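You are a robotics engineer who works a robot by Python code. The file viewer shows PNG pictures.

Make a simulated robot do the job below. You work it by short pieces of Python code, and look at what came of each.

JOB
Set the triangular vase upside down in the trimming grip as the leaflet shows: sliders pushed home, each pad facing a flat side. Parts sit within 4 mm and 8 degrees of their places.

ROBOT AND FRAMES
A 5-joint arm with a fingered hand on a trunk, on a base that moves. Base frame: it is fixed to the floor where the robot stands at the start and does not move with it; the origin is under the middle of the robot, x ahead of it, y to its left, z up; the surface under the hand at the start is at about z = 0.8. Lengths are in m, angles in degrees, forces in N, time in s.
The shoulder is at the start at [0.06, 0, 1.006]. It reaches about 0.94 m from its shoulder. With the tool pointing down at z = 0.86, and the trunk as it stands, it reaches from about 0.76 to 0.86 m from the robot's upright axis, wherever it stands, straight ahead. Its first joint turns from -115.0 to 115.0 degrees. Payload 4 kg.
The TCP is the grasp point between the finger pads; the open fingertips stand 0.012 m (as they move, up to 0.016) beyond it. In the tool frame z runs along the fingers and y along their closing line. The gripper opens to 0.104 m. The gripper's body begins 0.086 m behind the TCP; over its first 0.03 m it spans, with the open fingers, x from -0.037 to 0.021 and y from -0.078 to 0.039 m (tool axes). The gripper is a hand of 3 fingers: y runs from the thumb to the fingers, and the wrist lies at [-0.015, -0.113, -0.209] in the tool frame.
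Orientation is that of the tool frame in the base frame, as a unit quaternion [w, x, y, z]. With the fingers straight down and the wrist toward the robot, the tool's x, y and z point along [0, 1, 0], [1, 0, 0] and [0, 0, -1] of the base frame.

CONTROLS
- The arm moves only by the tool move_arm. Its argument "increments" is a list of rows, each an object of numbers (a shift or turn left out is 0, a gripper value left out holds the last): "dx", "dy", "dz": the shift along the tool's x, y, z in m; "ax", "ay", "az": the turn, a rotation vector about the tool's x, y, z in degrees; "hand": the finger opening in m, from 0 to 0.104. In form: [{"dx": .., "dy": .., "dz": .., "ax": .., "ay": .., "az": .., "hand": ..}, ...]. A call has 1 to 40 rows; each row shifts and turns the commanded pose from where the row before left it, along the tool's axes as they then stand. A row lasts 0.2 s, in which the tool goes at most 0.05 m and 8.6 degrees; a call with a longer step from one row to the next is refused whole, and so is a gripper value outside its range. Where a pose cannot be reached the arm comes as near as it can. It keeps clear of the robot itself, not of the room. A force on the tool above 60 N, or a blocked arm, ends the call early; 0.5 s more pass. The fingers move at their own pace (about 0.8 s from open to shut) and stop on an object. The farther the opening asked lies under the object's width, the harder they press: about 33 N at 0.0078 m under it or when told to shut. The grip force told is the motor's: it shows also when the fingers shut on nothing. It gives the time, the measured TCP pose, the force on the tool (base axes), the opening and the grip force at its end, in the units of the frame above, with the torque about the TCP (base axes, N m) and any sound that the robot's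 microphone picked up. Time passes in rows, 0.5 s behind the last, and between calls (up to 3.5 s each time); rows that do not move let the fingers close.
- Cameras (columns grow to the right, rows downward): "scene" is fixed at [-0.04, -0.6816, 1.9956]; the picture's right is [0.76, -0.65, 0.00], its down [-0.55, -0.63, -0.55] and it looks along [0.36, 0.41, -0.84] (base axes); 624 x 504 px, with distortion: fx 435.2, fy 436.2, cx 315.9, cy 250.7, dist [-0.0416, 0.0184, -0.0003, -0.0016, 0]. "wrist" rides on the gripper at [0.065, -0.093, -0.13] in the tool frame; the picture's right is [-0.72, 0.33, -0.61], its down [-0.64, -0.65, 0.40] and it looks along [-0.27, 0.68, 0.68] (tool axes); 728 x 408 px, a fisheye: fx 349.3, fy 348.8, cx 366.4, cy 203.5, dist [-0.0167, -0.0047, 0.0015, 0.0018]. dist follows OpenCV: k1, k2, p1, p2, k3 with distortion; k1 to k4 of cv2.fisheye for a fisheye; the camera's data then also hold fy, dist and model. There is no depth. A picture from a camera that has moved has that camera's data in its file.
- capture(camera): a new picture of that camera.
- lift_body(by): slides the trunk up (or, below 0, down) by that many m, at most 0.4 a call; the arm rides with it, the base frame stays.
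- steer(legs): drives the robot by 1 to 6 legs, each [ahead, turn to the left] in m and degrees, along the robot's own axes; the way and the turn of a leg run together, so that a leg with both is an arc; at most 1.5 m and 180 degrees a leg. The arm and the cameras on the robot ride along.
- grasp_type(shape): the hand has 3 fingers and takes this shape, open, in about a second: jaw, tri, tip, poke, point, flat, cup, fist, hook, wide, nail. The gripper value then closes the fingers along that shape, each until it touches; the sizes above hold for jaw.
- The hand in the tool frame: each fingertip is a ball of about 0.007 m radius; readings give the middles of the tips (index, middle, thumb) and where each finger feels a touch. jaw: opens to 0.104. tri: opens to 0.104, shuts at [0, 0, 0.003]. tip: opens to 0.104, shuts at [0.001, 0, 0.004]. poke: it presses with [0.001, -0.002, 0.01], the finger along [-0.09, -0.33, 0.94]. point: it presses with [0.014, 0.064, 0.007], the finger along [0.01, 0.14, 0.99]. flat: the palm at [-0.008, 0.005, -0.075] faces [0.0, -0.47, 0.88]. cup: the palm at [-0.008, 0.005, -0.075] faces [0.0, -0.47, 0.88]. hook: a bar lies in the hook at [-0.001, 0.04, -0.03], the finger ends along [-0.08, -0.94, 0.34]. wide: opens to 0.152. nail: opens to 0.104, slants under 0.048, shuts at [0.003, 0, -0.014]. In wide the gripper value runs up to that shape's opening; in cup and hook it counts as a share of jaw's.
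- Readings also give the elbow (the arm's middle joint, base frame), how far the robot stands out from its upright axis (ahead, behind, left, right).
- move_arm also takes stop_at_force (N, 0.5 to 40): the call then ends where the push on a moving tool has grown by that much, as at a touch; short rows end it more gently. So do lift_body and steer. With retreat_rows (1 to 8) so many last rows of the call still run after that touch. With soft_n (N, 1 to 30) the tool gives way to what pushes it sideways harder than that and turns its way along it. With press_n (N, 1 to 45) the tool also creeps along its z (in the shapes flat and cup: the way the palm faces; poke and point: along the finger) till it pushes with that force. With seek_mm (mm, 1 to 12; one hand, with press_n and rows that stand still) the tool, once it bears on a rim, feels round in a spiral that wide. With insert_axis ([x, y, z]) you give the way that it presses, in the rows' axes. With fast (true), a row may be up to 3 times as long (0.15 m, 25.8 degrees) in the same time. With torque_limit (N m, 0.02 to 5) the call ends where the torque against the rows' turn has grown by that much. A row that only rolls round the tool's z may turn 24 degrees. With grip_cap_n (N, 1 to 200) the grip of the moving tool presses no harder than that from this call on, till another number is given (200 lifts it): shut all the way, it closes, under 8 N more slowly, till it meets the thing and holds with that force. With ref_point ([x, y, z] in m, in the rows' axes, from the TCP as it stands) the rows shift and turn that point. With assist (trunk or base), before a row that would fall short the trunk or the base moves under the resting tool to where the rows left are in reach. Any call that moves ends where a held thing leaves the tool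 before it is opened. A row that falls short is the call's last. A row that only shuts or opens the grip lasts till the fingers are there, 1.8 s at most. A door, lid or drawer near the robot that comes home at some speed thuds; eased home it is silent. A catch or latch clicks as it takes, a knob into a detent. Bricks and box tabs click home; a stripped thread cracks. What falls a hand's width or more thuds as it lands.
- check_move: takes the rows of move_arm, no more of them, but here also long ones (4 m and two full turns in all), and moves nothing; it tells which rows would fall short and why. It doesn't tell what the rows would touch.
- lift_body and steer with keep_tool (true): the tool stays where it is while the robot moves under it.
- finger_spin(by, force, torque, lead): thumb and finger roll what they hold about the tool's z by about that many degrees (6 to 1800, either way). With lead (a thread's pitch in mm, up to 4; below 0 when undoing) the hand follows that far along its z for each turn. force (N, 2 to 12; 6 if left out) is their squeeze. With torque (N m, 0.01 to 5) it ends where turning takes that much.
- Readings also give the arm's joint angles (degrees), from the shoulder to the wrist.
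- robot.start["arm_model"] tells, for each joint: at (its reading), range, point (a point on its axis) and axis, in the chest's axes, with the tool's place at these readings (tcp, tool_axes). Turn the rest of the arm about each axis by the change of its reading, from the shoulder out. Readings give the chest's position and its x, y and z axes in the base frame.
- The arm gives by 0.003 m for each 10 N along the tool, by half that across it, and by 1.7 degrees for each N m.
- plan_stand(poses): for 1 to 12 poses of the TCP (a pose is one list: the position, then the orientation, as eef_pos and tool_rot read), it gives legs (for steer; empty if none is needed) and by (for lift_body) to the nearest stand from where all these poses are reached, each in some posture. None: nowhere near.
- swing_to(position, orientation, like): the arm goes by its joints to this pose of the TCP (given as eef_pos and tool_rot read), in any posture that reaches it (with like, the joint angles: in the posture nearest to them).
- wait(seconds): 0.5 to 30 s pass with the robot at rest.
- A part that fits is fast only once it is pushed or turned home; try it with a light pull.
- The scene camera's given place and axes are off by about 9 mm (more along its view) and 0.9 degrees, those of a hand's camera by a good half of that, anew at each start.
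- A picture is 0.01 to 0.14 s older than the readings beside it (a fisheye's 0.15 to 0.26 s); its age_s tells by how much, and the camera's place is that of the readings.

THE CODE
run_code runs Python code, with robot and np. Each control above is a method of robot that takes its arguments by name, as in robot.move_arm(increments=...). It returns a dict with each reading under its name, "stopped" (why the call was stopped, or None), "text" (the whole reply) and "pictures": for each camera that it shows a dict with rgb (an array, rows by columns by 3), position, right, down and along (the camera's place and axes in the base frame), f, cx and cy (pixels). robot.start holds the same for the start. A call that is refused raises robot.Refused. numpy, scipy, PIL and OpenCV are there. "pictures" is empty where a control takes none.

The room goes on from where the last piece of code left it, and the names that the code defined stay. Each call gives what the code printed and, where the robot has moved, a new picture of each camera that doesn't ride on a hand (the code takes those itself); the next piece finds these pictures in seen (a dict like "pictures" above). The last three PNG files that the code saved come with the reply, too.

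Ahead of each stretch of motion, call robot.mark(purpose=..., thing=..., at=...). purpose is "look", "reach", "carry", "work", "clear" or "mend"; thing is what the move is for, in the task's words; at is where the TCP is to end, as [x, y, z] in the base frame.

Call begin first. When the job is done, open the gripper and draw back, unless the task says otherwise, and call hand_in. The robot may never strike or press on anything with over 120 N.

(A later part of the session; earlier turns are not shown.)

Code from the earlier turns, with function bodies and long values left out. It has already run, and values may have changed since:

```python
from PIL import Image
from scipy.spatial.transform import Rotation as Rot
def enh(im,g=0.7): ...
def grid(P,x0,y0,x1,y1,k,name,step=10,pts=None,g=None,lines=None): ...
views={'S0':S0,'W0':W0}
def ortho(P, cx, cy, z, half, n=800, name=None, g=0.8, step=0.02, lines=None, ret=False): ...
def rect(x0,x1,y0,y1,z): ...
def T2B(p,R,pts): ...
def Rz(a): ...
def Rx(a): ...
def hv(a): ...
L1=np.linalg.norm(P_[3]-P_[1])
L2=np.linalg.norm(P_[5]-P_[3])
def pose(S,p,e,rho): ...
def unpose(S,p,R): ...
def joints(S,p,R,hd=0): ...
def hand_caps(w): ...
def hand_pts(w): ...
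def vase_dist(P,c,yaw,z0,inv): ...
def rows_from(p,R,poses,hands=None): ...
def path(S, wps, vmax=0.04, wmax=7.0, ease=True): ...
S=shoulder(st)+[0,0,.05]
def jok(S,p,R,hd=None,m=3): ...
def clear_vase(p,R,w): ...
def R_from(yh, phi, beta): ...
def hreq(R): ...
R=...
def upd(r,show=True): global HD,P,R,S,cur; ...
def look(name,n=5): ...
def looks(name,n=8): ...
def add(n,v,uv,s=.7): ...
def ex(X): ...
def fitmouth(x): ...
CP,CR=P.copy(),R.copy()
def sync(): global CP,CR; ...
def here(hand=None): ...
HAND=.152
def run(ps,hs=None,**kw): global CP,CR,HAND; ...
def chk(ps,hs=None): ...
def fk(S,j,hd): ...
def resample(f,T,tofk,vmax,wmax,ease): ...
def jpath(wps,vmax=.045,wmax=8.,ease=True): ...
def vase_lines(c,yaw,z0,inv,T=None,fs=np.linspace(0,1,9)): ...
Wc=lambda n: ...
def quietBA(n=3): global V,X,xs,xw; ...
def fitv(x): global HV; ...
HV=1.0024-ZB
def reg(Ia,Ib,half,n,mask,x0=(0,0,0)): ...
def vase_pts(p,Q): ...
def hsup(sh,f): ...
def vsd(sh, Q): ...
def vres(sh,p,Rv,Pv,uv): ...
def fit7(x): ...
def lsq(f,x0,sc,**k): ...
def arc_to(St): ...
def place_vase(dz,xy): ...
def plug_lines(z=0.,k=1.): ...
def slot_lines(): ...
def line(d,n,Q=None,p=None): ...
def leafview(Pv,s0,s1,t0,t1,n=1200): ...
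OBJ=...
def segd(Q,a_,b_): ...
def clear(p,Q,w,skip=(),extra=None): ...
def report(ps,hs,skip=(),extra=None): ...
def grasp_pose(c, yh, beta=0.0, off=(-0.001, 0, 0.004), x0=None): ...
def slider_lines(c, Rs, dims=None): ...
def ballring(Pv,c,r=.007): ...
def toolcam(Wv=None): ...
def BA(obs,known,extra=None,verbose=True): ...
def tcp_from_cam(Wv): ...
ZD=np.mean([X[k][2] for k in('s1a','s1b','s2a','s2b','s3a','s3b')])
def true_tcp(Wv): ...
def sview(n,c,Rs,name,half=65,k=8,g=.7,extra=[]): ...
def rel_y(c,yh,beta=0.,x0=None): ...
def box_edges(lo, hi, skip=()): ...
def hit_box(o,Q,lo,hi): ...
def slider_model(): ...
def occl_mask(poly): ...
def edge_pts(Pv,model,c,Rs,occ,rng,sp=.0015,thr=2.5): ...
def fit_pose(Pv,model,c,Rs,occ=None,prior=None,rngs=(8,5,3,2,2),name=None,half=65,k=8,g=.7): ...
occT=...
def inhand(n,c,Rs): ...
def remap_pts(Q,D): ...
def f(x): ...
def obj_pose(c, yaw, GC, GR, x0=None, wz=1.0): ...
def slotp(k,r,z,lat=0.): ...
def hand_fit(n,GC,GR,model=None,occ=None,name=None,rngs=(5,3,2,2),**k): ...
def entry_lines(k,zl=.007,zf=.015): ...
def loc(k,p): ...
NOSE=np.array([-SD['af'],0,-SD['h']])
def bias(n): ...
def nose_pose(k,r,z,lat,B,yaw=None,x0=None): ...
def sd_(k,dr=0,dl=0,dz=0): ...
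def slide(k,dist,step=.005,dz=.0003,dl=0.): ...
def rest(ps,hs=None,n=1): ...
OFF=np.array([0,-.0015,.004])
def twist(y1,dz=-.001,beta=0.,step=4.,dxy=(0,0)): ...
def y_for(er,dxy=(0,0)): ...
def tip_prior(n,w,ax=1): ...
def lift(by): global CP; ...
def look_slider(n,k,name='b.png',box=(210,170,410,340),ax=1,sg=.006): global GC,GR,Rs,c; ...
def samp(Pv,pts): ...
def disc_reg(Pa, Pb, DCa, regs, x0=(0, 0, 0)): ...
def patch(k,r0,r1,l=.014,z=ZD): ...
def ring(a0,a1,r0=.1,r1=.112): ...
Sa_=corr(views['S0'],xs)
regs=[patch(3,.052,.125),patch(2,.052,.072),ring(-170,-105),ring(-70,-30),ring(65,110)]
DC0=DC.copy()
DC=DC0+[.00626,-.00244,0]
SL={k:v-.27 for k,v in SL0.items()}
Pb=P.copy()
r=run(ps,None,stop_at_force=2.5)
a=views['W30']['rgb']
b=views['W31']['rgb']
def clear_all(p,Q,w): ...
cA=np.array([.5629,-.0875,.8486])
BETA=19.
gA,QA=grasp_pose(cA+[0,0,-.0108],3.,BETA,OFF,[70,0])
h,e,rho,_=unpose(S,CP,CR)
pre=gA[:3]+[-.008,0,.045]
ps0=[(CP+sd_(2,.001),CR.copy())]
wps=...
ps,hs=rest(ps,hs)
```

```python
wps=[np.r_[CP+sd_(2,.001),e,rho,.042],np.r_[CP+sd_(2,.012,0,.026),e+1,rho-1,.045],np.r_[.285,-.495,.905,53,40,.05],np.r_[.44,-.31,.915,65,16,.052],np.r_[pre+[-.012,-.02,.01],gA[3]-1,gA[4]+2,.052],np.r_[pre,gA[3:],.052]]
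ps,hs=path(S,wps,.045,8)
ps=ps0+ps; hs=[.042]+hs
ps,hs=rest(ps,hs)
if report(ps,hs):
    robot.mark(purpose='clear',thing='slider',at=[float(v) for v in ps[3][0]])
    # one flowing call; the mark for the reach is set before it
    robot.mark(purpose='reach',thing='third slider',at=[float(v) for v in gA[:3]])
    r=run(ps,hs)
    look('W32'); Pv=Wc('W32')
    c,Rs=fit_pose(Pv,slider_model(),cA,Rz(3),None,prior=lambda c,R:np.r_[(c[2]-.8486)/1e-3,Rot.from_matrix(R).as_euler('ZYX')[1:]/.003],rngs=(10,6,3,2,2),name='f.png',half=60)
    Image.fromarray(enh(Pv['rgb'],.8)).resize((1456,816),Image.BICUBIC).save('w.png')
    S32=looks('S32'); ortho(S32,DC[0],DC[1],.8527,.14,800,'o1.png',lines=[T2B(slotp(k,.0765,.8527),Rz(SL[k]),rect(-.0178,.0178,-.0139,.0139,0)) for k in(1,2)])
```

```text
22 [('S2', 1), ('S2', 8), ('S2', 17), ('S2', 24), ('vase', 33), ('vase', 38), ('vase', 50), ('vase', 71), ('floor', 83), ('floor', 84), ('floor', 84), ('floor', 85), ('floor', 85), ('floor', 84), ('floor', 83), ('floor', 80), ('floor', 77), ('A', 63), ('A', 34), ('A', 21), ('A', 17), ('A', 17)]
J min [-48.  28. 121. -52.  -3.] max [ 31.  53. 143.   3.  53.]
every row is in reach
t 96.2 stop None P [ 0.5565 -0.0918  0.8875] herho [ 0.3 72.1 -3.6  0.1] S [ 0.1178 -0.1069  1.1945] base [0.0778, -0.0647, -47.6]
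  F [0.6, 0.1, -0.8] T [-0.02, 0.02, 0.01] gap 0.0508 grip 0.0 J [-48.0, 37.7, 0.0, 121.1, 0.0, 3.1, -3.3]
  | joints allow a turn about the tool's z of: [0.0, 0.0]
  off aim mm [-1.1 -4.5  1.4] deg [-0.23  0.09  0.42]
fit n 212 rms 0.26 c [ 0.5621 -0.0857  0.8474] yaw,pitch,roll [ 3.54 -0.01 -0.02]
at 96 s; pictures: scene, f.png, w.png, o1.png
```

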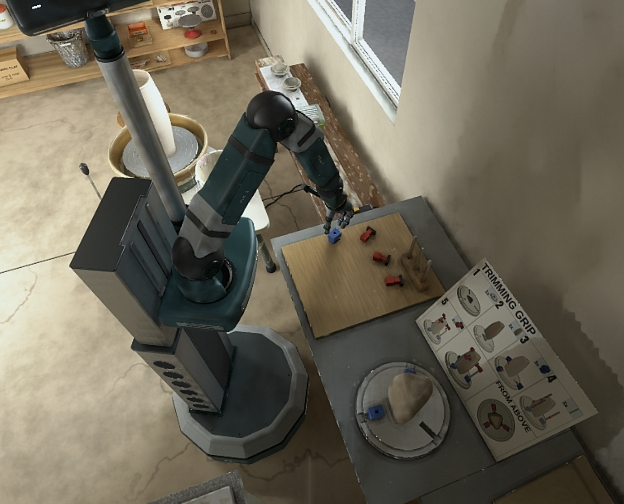

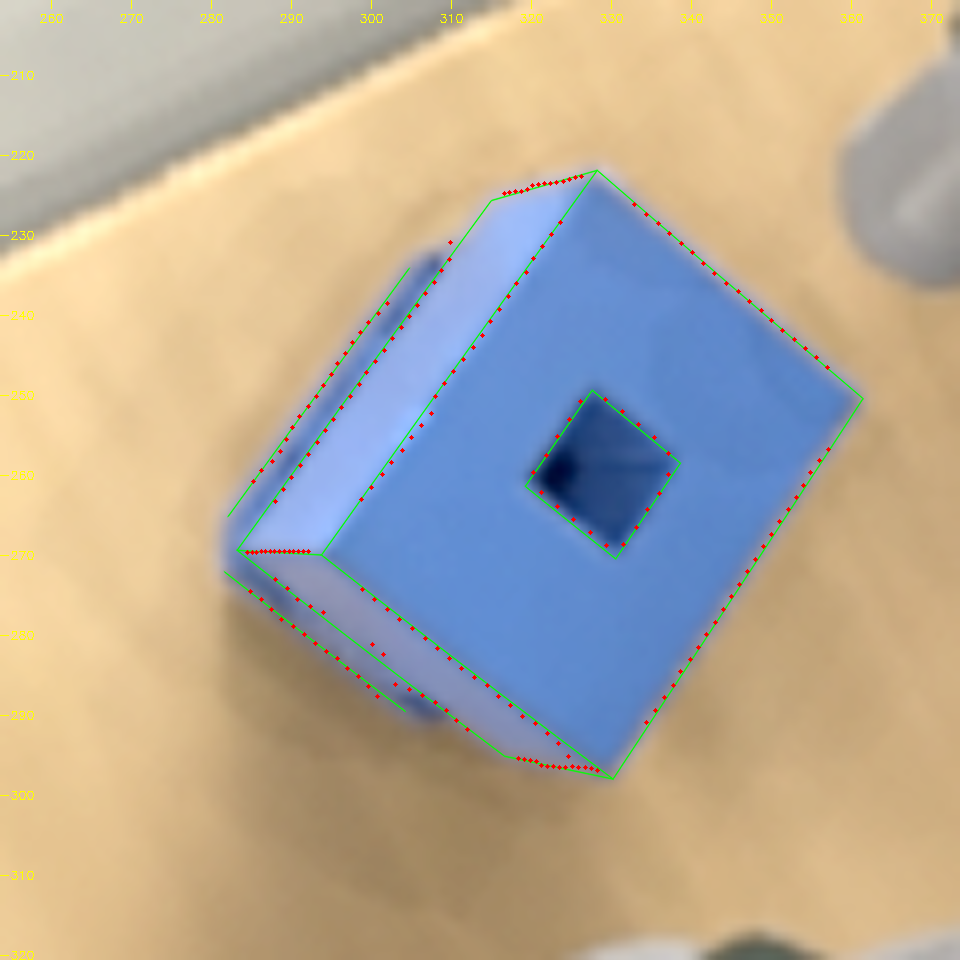

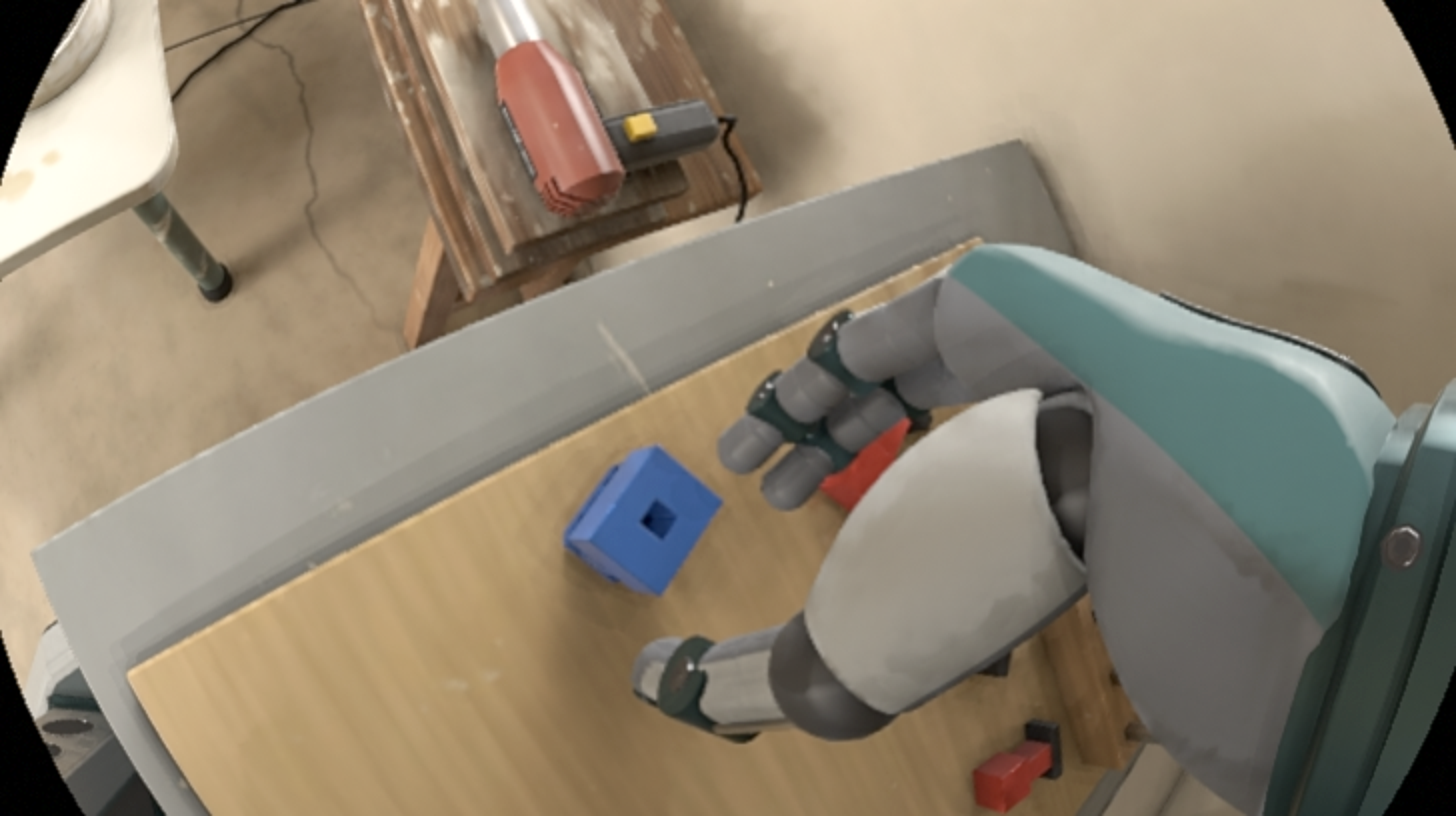

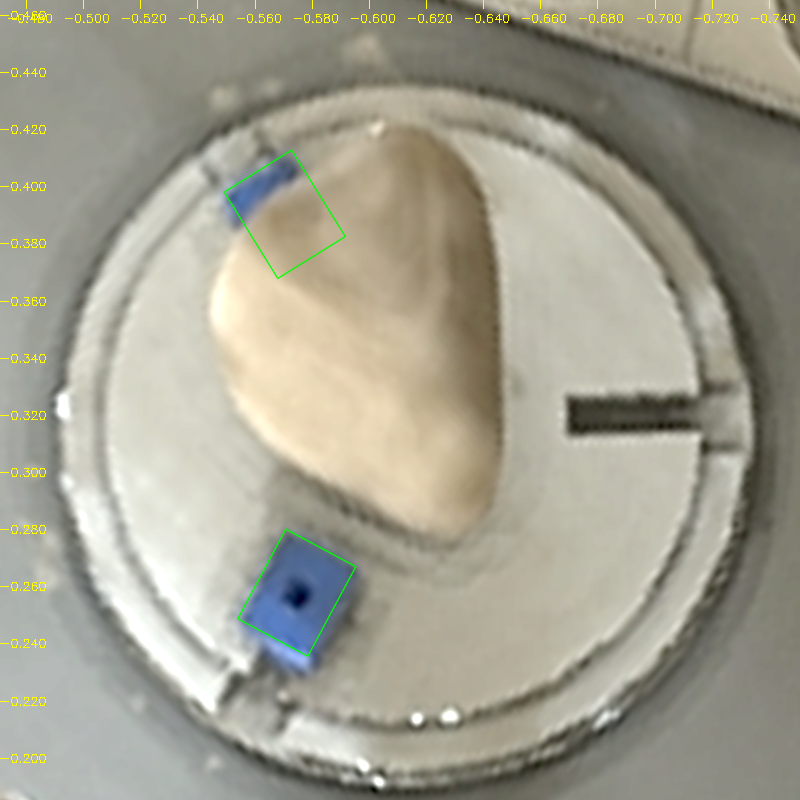

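```python
BETA=16.
cA=c+[0,0,.0005]; yA=3.5
B=bias('W32'); print('bias',B)
gA,QA=grasp_pose(cA+[0,0,-.0102],yA,BETA,OFF+[-.001,0,0],[70,0]); gA[:3]+=B
h,e,rho,_=unpose(S,CP,CR)
wps=[np.r_[CP,e,rho,.052],np.r_[gA[:3]+[-.001,0,.022],gA[3]+.5,gA[4],.052],np.r_[gA,.05]]
ps,hs=path(S,wps,.018,5); ps,hs=rest(ps,hs)
report(ps,hs,skip=('A',))
r=run(ps,hs)
look('W33'); Pv=Wc('W33'); p_,Q_=tcp_from_cam(views['W33'])
c,Rs=fit_pose(Pv,slider_model(),cA,Rz(3.5),occT,prior=lambda c,R:np.r_[Rot.from_matrix(R).as_euler('ZYX')[1:]/.003],rngs=(10,6,3,2,2),name='f.png',half=80,k=6)
print('tips in slider',((p_+np.array(cur['fingertips'])@Q_.T-c)@Rs*1e3).round(1))
```

```text
bias [-0.     -0.0001 -0.0002]
6 [('floor', 51), ('floor', 41), ('floor', 27), ('floor', 15), ('floor', 10), ('floor', 10)]
J min [-49.  39. 120.  -6.  -3.] max [-48.  45. 121.   2.  -3.]
every row is in reach
t 97.4 stop None P [ 0.5616 -0.0797  0.8397] herho [ 1.8 69.  -2.1 -0.1] S [ 0.1179 -0.107   1.1945] base [0.0778, -0.0647, -47.6]
  F [0.8, -0.7, -0.8] T [-0.02, 0.01, 0.0] gap 0.0501 grip 0.2 J [-49.2, 45.6, 0.0, 119.5, 0.0, -6.1, -2.2]
  | joints allow a turn about the tool's z of: [0.0, 0.0]
  off aim mm [-2.9  4.9 -1.2] deg [ 0.13  0.05 -0.05]
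fit n 116 rms 0.31 c [ 0.5617 -0.0882  0.8491] yaw,pitch,roll [2.62 0.02 0.11]
tips in slider [[ 32.7  12.4 -21.2]
 [ 33.1  -4.1 -20.9]
 [-30.1   5.3  -2.2]]
at 97 s; pictures: scene, f.png
```

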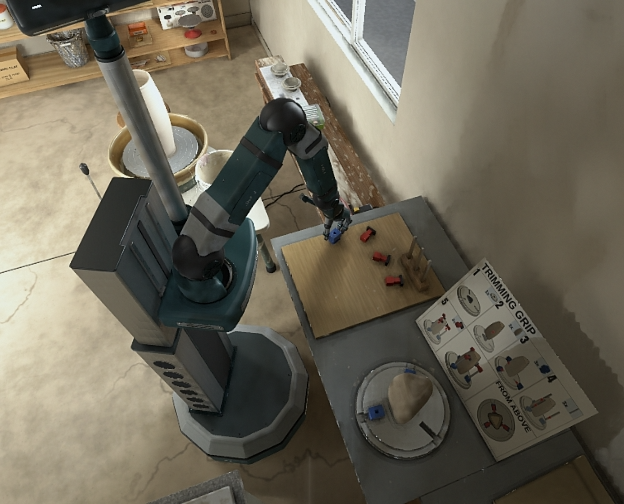

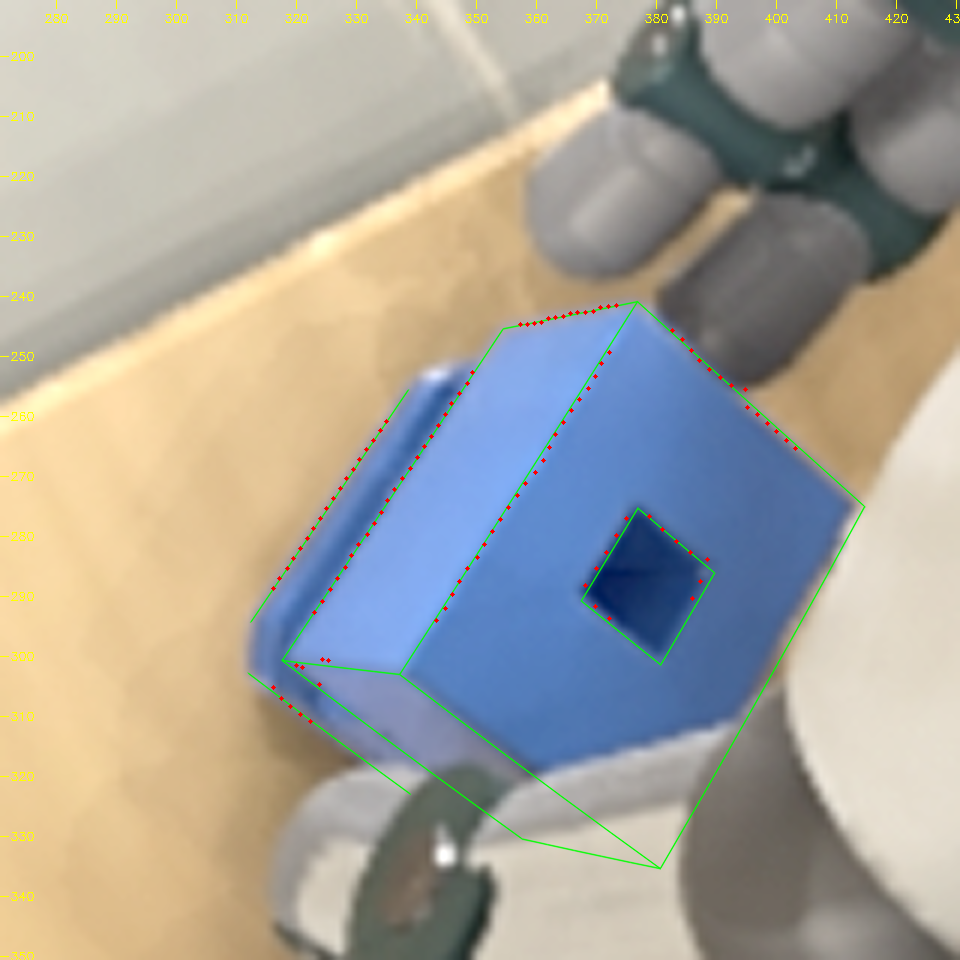

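```python
def run(ps,hs=None,**kw):
    global CP,CR,HAND
    r=upd(robot.move_arm(increments=rows_from(CP,CR,ps,hs),**kw))
    if hs is not None and hs[-1] is not None: HAND=hs[-1]
    dp=P-ps[-1][0]; dr=np.degrees(Rot.from_matrix(R@ps[-1][1].T).as_rotvec())
    print('  off aim mm',np.round(dp*1e3,1),'deg',np.round(dr,2))
    if r['stopped'] or np.linalg.norm(dp)>.01: sync()
    else: CP,CR=ps[-1][0].copy(),ps[-1][1].copy()
    return r
def tips_in(n,c,Rs):
    p_,Q_=tcp_from_cam(views[n]); return ((p_+views[n]['tips']@Q_.T-c)@Rs*1e3).round(1)
g,Q=grasp_pose(CP+CR@OFF+[-.0008,-.0045,.0006],3.,BETA,OFF,[69,-2])
ps=[(g[:3],Q)]*4; hs=[.046,.04,.034,.024]
r=run(ps,hs,grip_cap_n=3)
look('W34'); Pv=Wc('W34')
c,Rs=fit_pose(Pv,slider_model(),c,Rs,occT,prior=lambda c,R:np.r_[Rot.from_matrix(R).as_euler('ZYX')[1:]/.01],rngs=(8,6,3,2,2),name='f.png',half=80,k=6)
print(tips_in('W34',c,Rs))
```

```text
t 99.1 stop None P [ 0.5638 -0.0859  0.8412] herho [ 0.9 68.9 -2.4  0.1] S [ 0.1178 -0.107   1.1944] base [0.0778, -0.0647, -47.6]
  F [0.4, -1.0, 0.3] T [0.02, 0.01, 0.04] gap 0.037 grip 2.6 J [-48.6, 45.4, 0.0, 119.7, 0.0, -6.2, -2.2]
  | mean force: [-0.06, 0.11, 0.13]
  | touch: [[0.0061, 0.019, 0.0049], [-0.011, 0.0192, 0.0049], [-0.0001, -0.0203, 0.0016]]
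  | joints allow a turn about the tool's z of: [0.0, 0.0]
  off aim mm [ 3.  -1.7  0.9] deg [ 0.01 -0.12 -0.  ]
fit n 139 rms 0.27 c [ 0.5607 -0.0877  0.8503] yaw,pitch,roll [3.57 0.56 0.4 ]
[[ 23.9   7.1 -21. ]
 [ 25.4  -9.2 -18.3]
 [-24.    2.8  -4.5]]
at 99 s; pictures: scene, f.png
```

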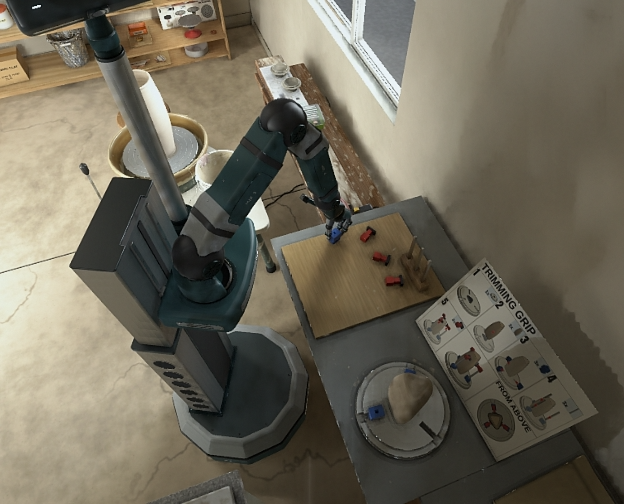

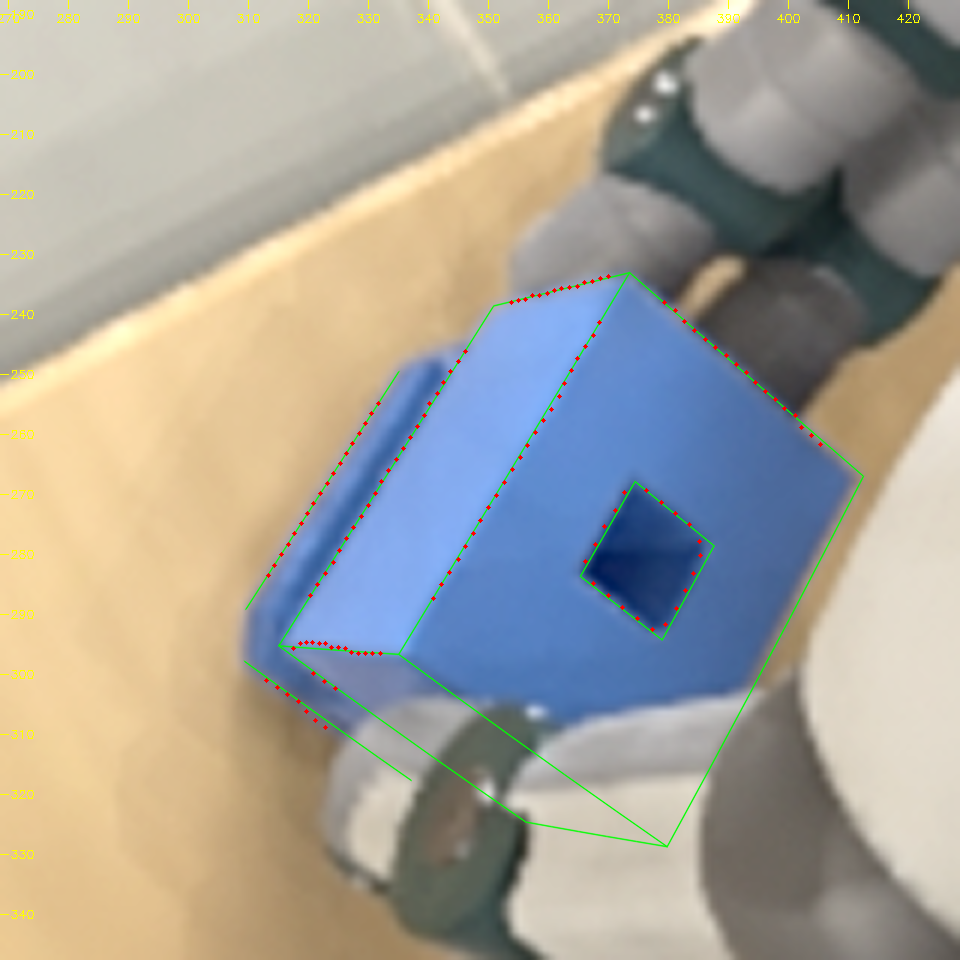

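```python
gE,QE=grasp_pose(slotp(3,.128,.8527-.011),SL[3],BETA,OFF,[70,10]); y1=y_for(gE[3:]); print(gE[3:],y1)
robot.mark(purpose='carry',thing='third slider',at=[float(v) for v in gE[:3]])
ps=twist(y1-.7,dz=-.0007,beta=BETA,step=3.5); ps,hs=rest(ps)
r=run(ps,None)
look('W35'); Pv=Wc('W35')
c,Rs=fit_pose(Pv,slider_model(),c,Rz(y1),occT,prior=tip_prior('W35',5e-4,0),rngs=(8,6,3,2,2),name='f.png',half=80,k=6)
print(tips_in('W35',c,Rs)); GC,GR=inhand('W35',c,Rs)
g,Q,err=obj_pose(slotp(3,.128,.8527),SL[3],GC,GR,gE[3:]); print(g,err)
```

```text
[68.1821 17.4842] -14.897771583308028
t 100.7 stop None P [ 0.5653 -0.0857  0.8416] herho [-0.5 67.6 18.3  0. ] S [ 0.1176 -0.107   1.1944] base [0.0778, -0.0647, -47.6]
  F [0.1, 0.2, 1.3] T [-0.01, 0.0, 0.04] gap 0.0361 grip 3.4 J [-47.1, 45.6, 0.0, 121.6, 0.0, -9.5, 18.5]
  | touch: [[0.0061, 0.0179, 0.0049], [-0.0104, 0.0192, 0.0046], [0.0009, -0.0201, 0.0013]]
  | joints allow a turn about the tool's z of: [0.0, 0.0]
  off aim mm [ 4.7 -0.1  2. ] deg [ 0.06 -0.51 -0.08]
fit n 105 rms 0.39 c [ 0.5628 -0.0873  0.8493] yaw,pitch,roll [-14.41  -2.47  -3.08]
[[ 22.8   9.3 -20. ]
 [ 22.9  -6.8 -21.8]
 [-24.9   3.2  -3.7]]
[ 0.3325 -0.74    0.8438 69.216  20.2849] [-0.8687  2.9348 -1.1138]
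at 101 s; pictures: scene, f.png
```

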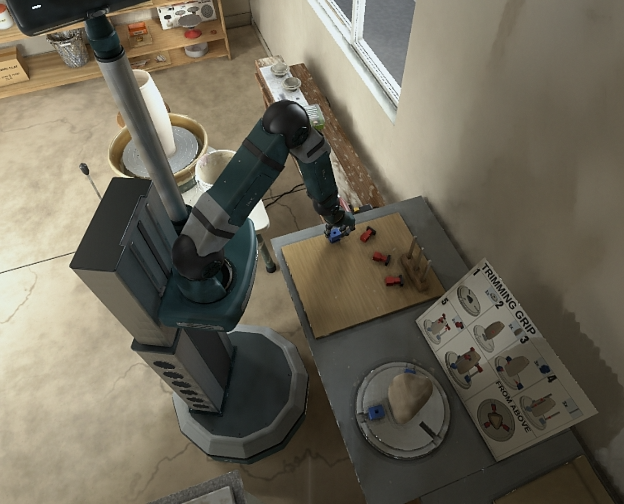

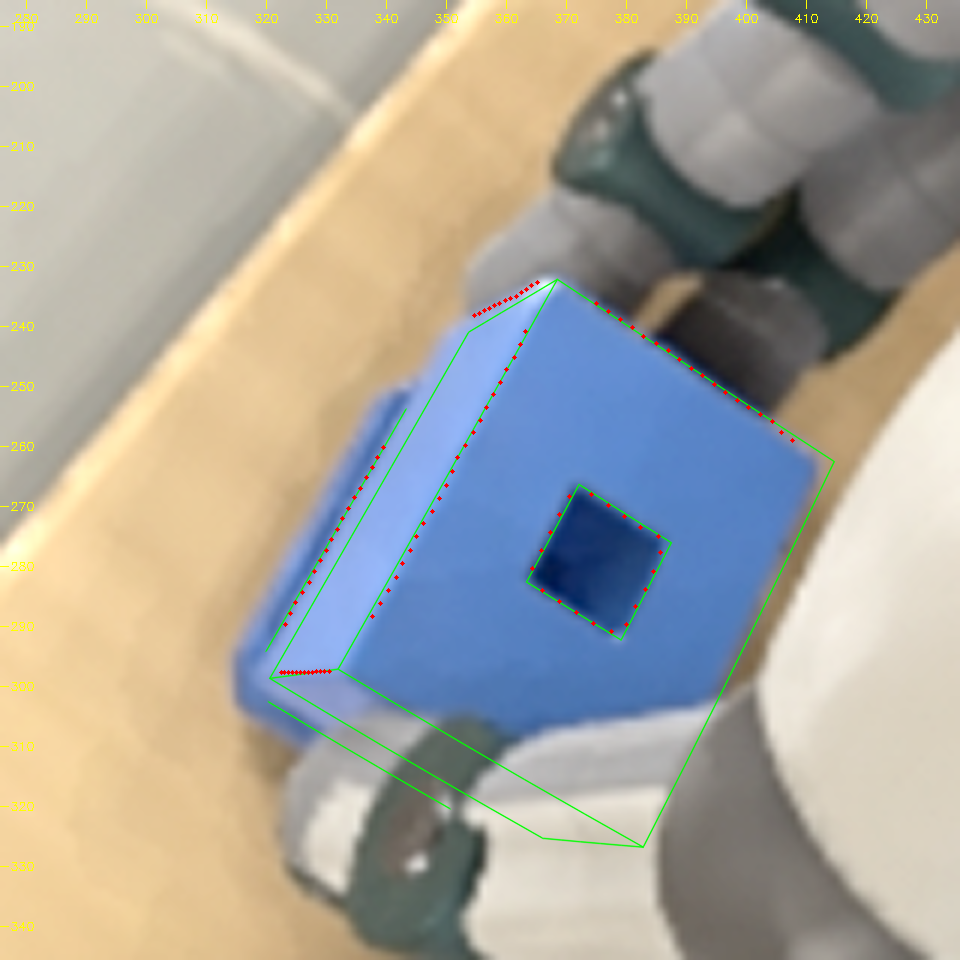

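```python
c1,Rs1=fit_pose(Pv,slider_model(),c,Rz(-14.4),occT,prior=lambda c,R:np.r_[Rot.from_matrix(R).as_euler('ZYX')[1:]/.002],rngs=(4,3,2),half=80,k=6)
c,Rs=fit_pose(Pv,slider_model(),c1,Rs1,occT,prior=tip_prior('W35',1e-3,0),rngs=(2,2,2),name='f.png',half=80,k=6)
print(tips_in('W35',c,Rs)); GC,GR=inhand('W35',c,Rs)
g,Q,err=obj_pose(slotp(3,.128,.8527),SL[3],GC,GR,gE[3:]); print(g,err)
```

```text
fit n 132 rms 0.35 c [ 0.5624 -0.0862  0.8513] yaw,pitch,roll [-14.48   0.01   0.07]
fit n 133 rms 0.25 c [ 0.5628 -0.087   0.8498] yaw,pitch,roll [-14.04  -0.49   1.1 ]
[[ 23.6   7.4 -20.3]
 [ 23.7  -8.8 -20.9]
 [-24.6   2.8  -5.3]]
[ 0.3322 -0.7402  0.8433 68.3833 19.0969] [ 0.3041 -1.0256  0.4061]
at 101 s; pictures: f.png
```

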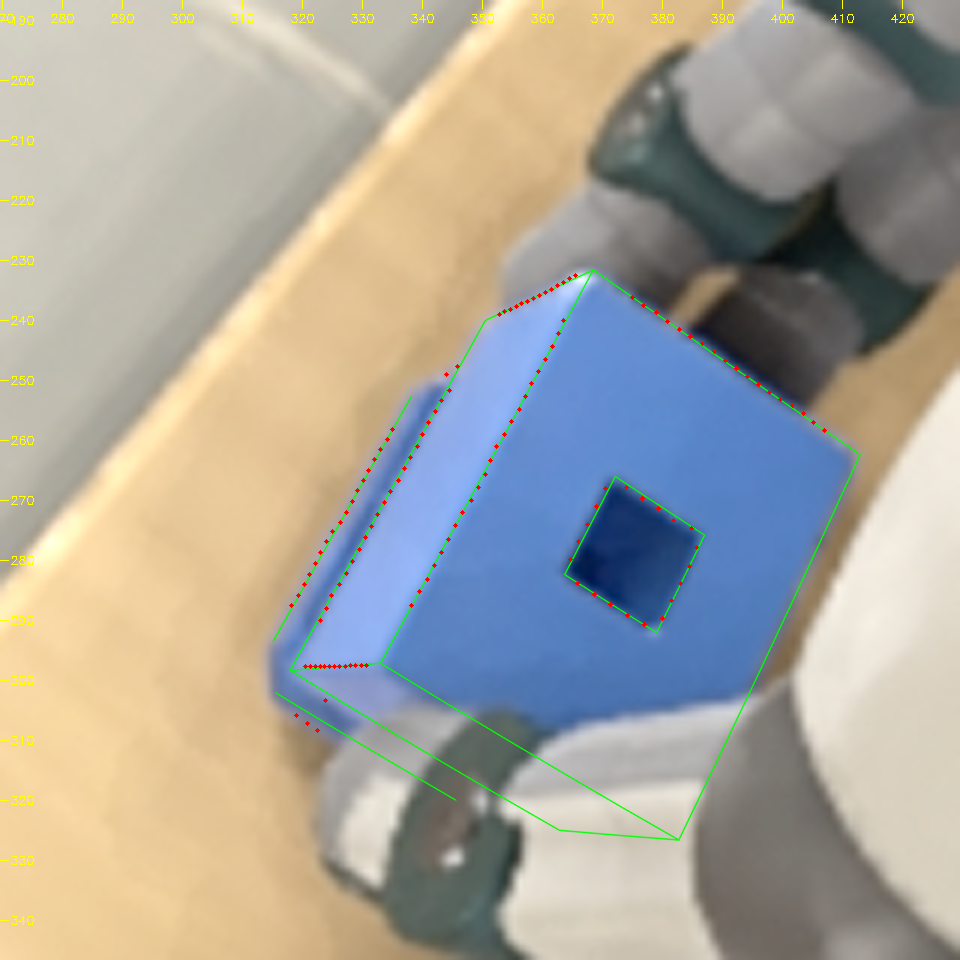

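```python
def slider_extra(GC,GR):
    pts=np.array([[x,y,z] for x in(-.012,.012) for y in(-.008,.008) for z in(-.006,-.02,-.032)]); return (GC+pts@GR.T,np.full(len(pts),.0075))
OBJ.pop('A',None)
Bz=np.zeros(3)
gN,QN,err=nose_pose(3,.133,.8235,0,Bz,x0=gE[3:]); print(gN,err)
# nose = inner end: for this grasp the slider frame's x points outward, as in the slots before
h,e,rho,_=unpose(S,CP,CR)
wps=[np.r_[CP,e,rho,.024],np.r_[CP+[0,-.002,.03],e,rho,.024],np.r_[.525,-.33,.95,69,rho,.024],np.r_[.455,-.56,1.0,70,rho,.024],np.r_[.405,-.70,.975,70,rho,.024],np.r_[gN[:3]+[.008,0,.05],gN[3:],.024],np.r_[gN,.024]]
ps,hs=path(S,wps,.042,8); ps,hs=rest(ps,hs)
report(ps,hs,extra=slider_extra(GC,GR))
```

```text
[ 0.3325 -0.7627  0.8517 68.3749 18.6463] [ 0.2493 -0.8686  0.3283]
24 [('floor', 13), ('floor', 42), ('floor', 63), ('floor', 75), ('P2', 80), ('P2', 88), ('P3', 85), ('rod3', 81), ('rod3', 85), ('leaf', 104), ('leaf', 108), ('leaf', 113), ('vase', 109), ('vase', 85), ('vase', 64), ('vase', 42), ('vase', 36), ('vase', 47), ('vase', 64), ('vase', 74), ('floor', 55), ('floor', 25), ('floor', 11), ('floor', 11)]
J min [-47.  29.  60.  -8.  18.] max [ 26.  70. 126.  36.  19.]
every row is in reach
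at 101 s; pictures: scene
```

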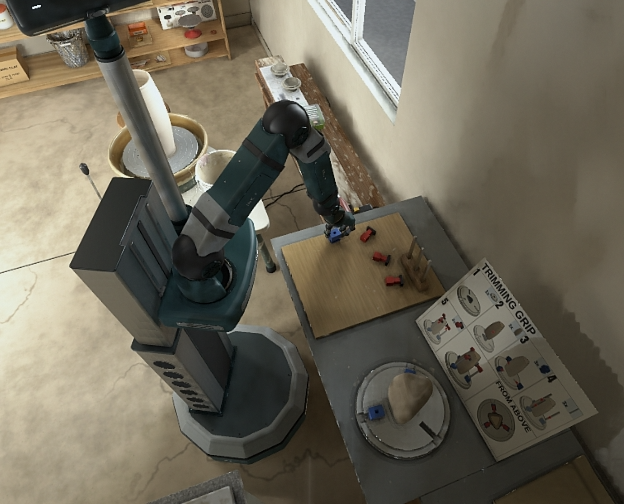

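```python
r=run([(CP.copy(),CR.copy())]+ps[:2]+[ps[1]],[.024]*4,grip_cap_n=7)
look('W36'); G0,R0=GC.copy(),GR.copy()
GC,GR,c,Rs=hand_fit('W36',GC,GR,rngs=(3,2,2),prior=tip_prior('W36',1e-3,0),name='f.png',half=80,k=6)
print((GC-G0)*1e3,np.degrees(Rot.from_matrix(GR@R0.T).as_rotvec()),tips_in('W36',c,Rs))
```

```text
t 102.1 stop None P [ 0.5624 -0.0936  0.8825] herho [-1.6 67.9 18.4  0.1] S [ 0.1178 -0.107   1.1945] base [0.0778, -0.0647, -47.6]
  F [0.1, -0.5, -1.8] T [0.01, -0.03, -0.01] gap 0.0349 grip 7.1 J [-46.0, 38.2, 0.0, 124.4, 0.0, -4.8, 18.5]
  | touch: [[0.006, 0.0188, 0.0053], [-0.0111, 0.0192, 0.0053], [0.0011, -0.0184, 0.0003]]
  | joints allow a turn about the tool's z of: [0.0, 0.0]
  off aim mm [ 2.4  0.5 -0.1] deg [ 0.12 -0.27 -0.05]
fit n 130 rms 0.25 c [ 0.5614 -0.0956  0.8918] yaw,pitch,roll [-16.23   2.43   1.98]
in hand [-0.0019 -0.0028 -0.0085]
[-0.269   1.2738  0.4023] [2.6247 1.2083 1.1676] [[ 23.3   7.8 -18.6]
 [ 23.7  -8.4 -18.9]
 [-22.9   4.6  -4.6]]
at 102 s; pictures: scene, f.png
```

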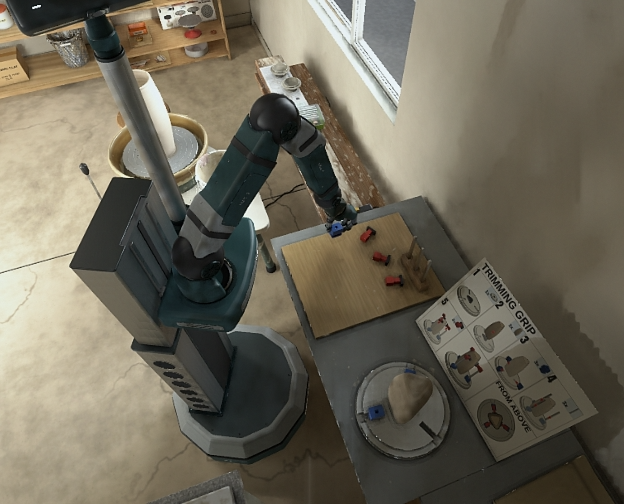

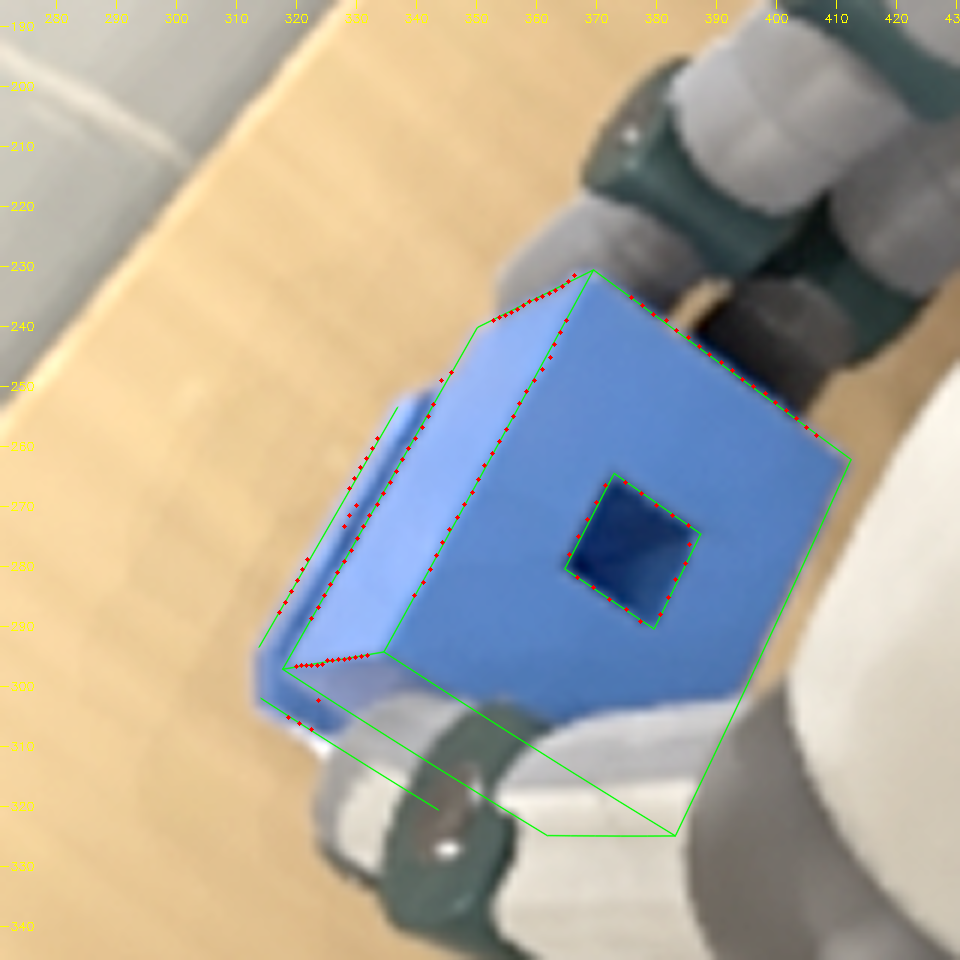

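```python
gN,QN,err=nose_pose(3,.134,.8235,0,Bz,x0=gE[3:]); print(gN,err)
h,e,rho,_=unpose(S,CP,CR)
wps=[np.r_[CP,e,rho,.024],np.r_[.525,-.33,.955,69,rho,.024],np.r_[.457,-.56,1.0,70,rho,.024],np.r_[.407,-.705,.975,70,rho,.024],np.r_[gN[:3]+[.006,-.002,.05],gN[3]+1.5,gN[4],.024],np.r_[gN,.024]]
ps,hs=path(S,wps,.042,8); ps,hs=rest(ps,hs,2)
if report(ps,hs,extra=slider_extra(GC,GR)):
    r=run(ps,None)
    look('W37'); G0,R0=GC.copy(),GR.copy()
    GC,GR,c,Rs=hand_fit('W37',GC,GR,rngs=(4,3,2,2),prior=tip_prior('W37',1e-3,0),name='f.png',half=80,k=6)
    print((GC-G0)*1e3,np.degrees(Rot.from_matrix(GR@R0.T).as_rotvec()),tips_in('W37',c,Rs)); print('nose',loc(3,c+Rs@NOSE),'centre',loc(3,c))
    Image.fromarray(enh(Wc('W37')['rgb'],.8)).resize((1456,816),Image.BICUBIC).save('w.png')
    grid(Wc('W37'),220,220,420,400,6,'b.png',g=.8,lines=entry_lines(3)+slider_lines(c,Rs)[0:3:2])
```

```text
[ 0.3322 -0.7631  0.8524 65.9562 16.9876] [ 0.518  -1.8012  0.7639]
24 [('floor', 45), ('floor', 55), ('floor', 68), ('P2', 76), ('P2', 89), ('rod2', 87), ('rod3', 81), ('rod3', 88), ('leaf', 106), ('leaf', 109), ('leaf', 113), ('vase', 106), ('vase', 85), ('vase', 63), ('vase', 44), ('vase', 40), ('vase', 53), ('vase', 68), ('vase', 76), ('floor', 55), ('floor', 25), ('floor', 10), ('floor', 10), ('floor', 10)]
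J min [-44.  29.  62.  -4.  17.] max [ 26.  68. 126.  37.  18.]
every row is in reach
t 107.2 stop None P [ 0.3348 -0.7631  0.8536] herho [-73.7  65.8  17.3  -0. ] S [ 0.1176 -0.1073  1.1945] base [0.0778, -0.0647, -47.6]
  F [-0.5, -0.9, -0.6] T [-0.01, 0.03, 0.02] gap 0.0338 grip 7.1 J [26.2, 68.2, 0.0, 63.2, 0.0, 24.4, 17.3]
  | mean force: [0.16, -0.09, -0.1]
  | touch: [[0.0049, 0.0179, 0.0055], [-0.0109, 0.0189, 0.0049], [-0.0002, -0.0191, 0.0024]]
  | joints allow a turn about the tool's z of: [0.0, 0.0]
  off aim mm [2.6 0.  1.2] deg [-0.11 -0.14 -0.05]
fit n 133 rms 0.38 c [ 0.3307 -0.7609  0.8628] yaw,pitch,roll [-86.94   0.58   0.02]
in hand [-0.0017 -0.003  -0.0086]
[ 0.2421 -0.1333 -0.1537] [ 0.1643 -2.1004 -0.0248] [[ 22.1   9.  -17.6]
 [ 23.8  -8.2 -19.4]
 [-22.9   4.5  -6.8]]
nose [[0.1325 0.0002 0.8253]] centre [[0.1503 0.0005 0.8628]]
at 107 s; pictures: scene, f.png, w.png, b.png
```

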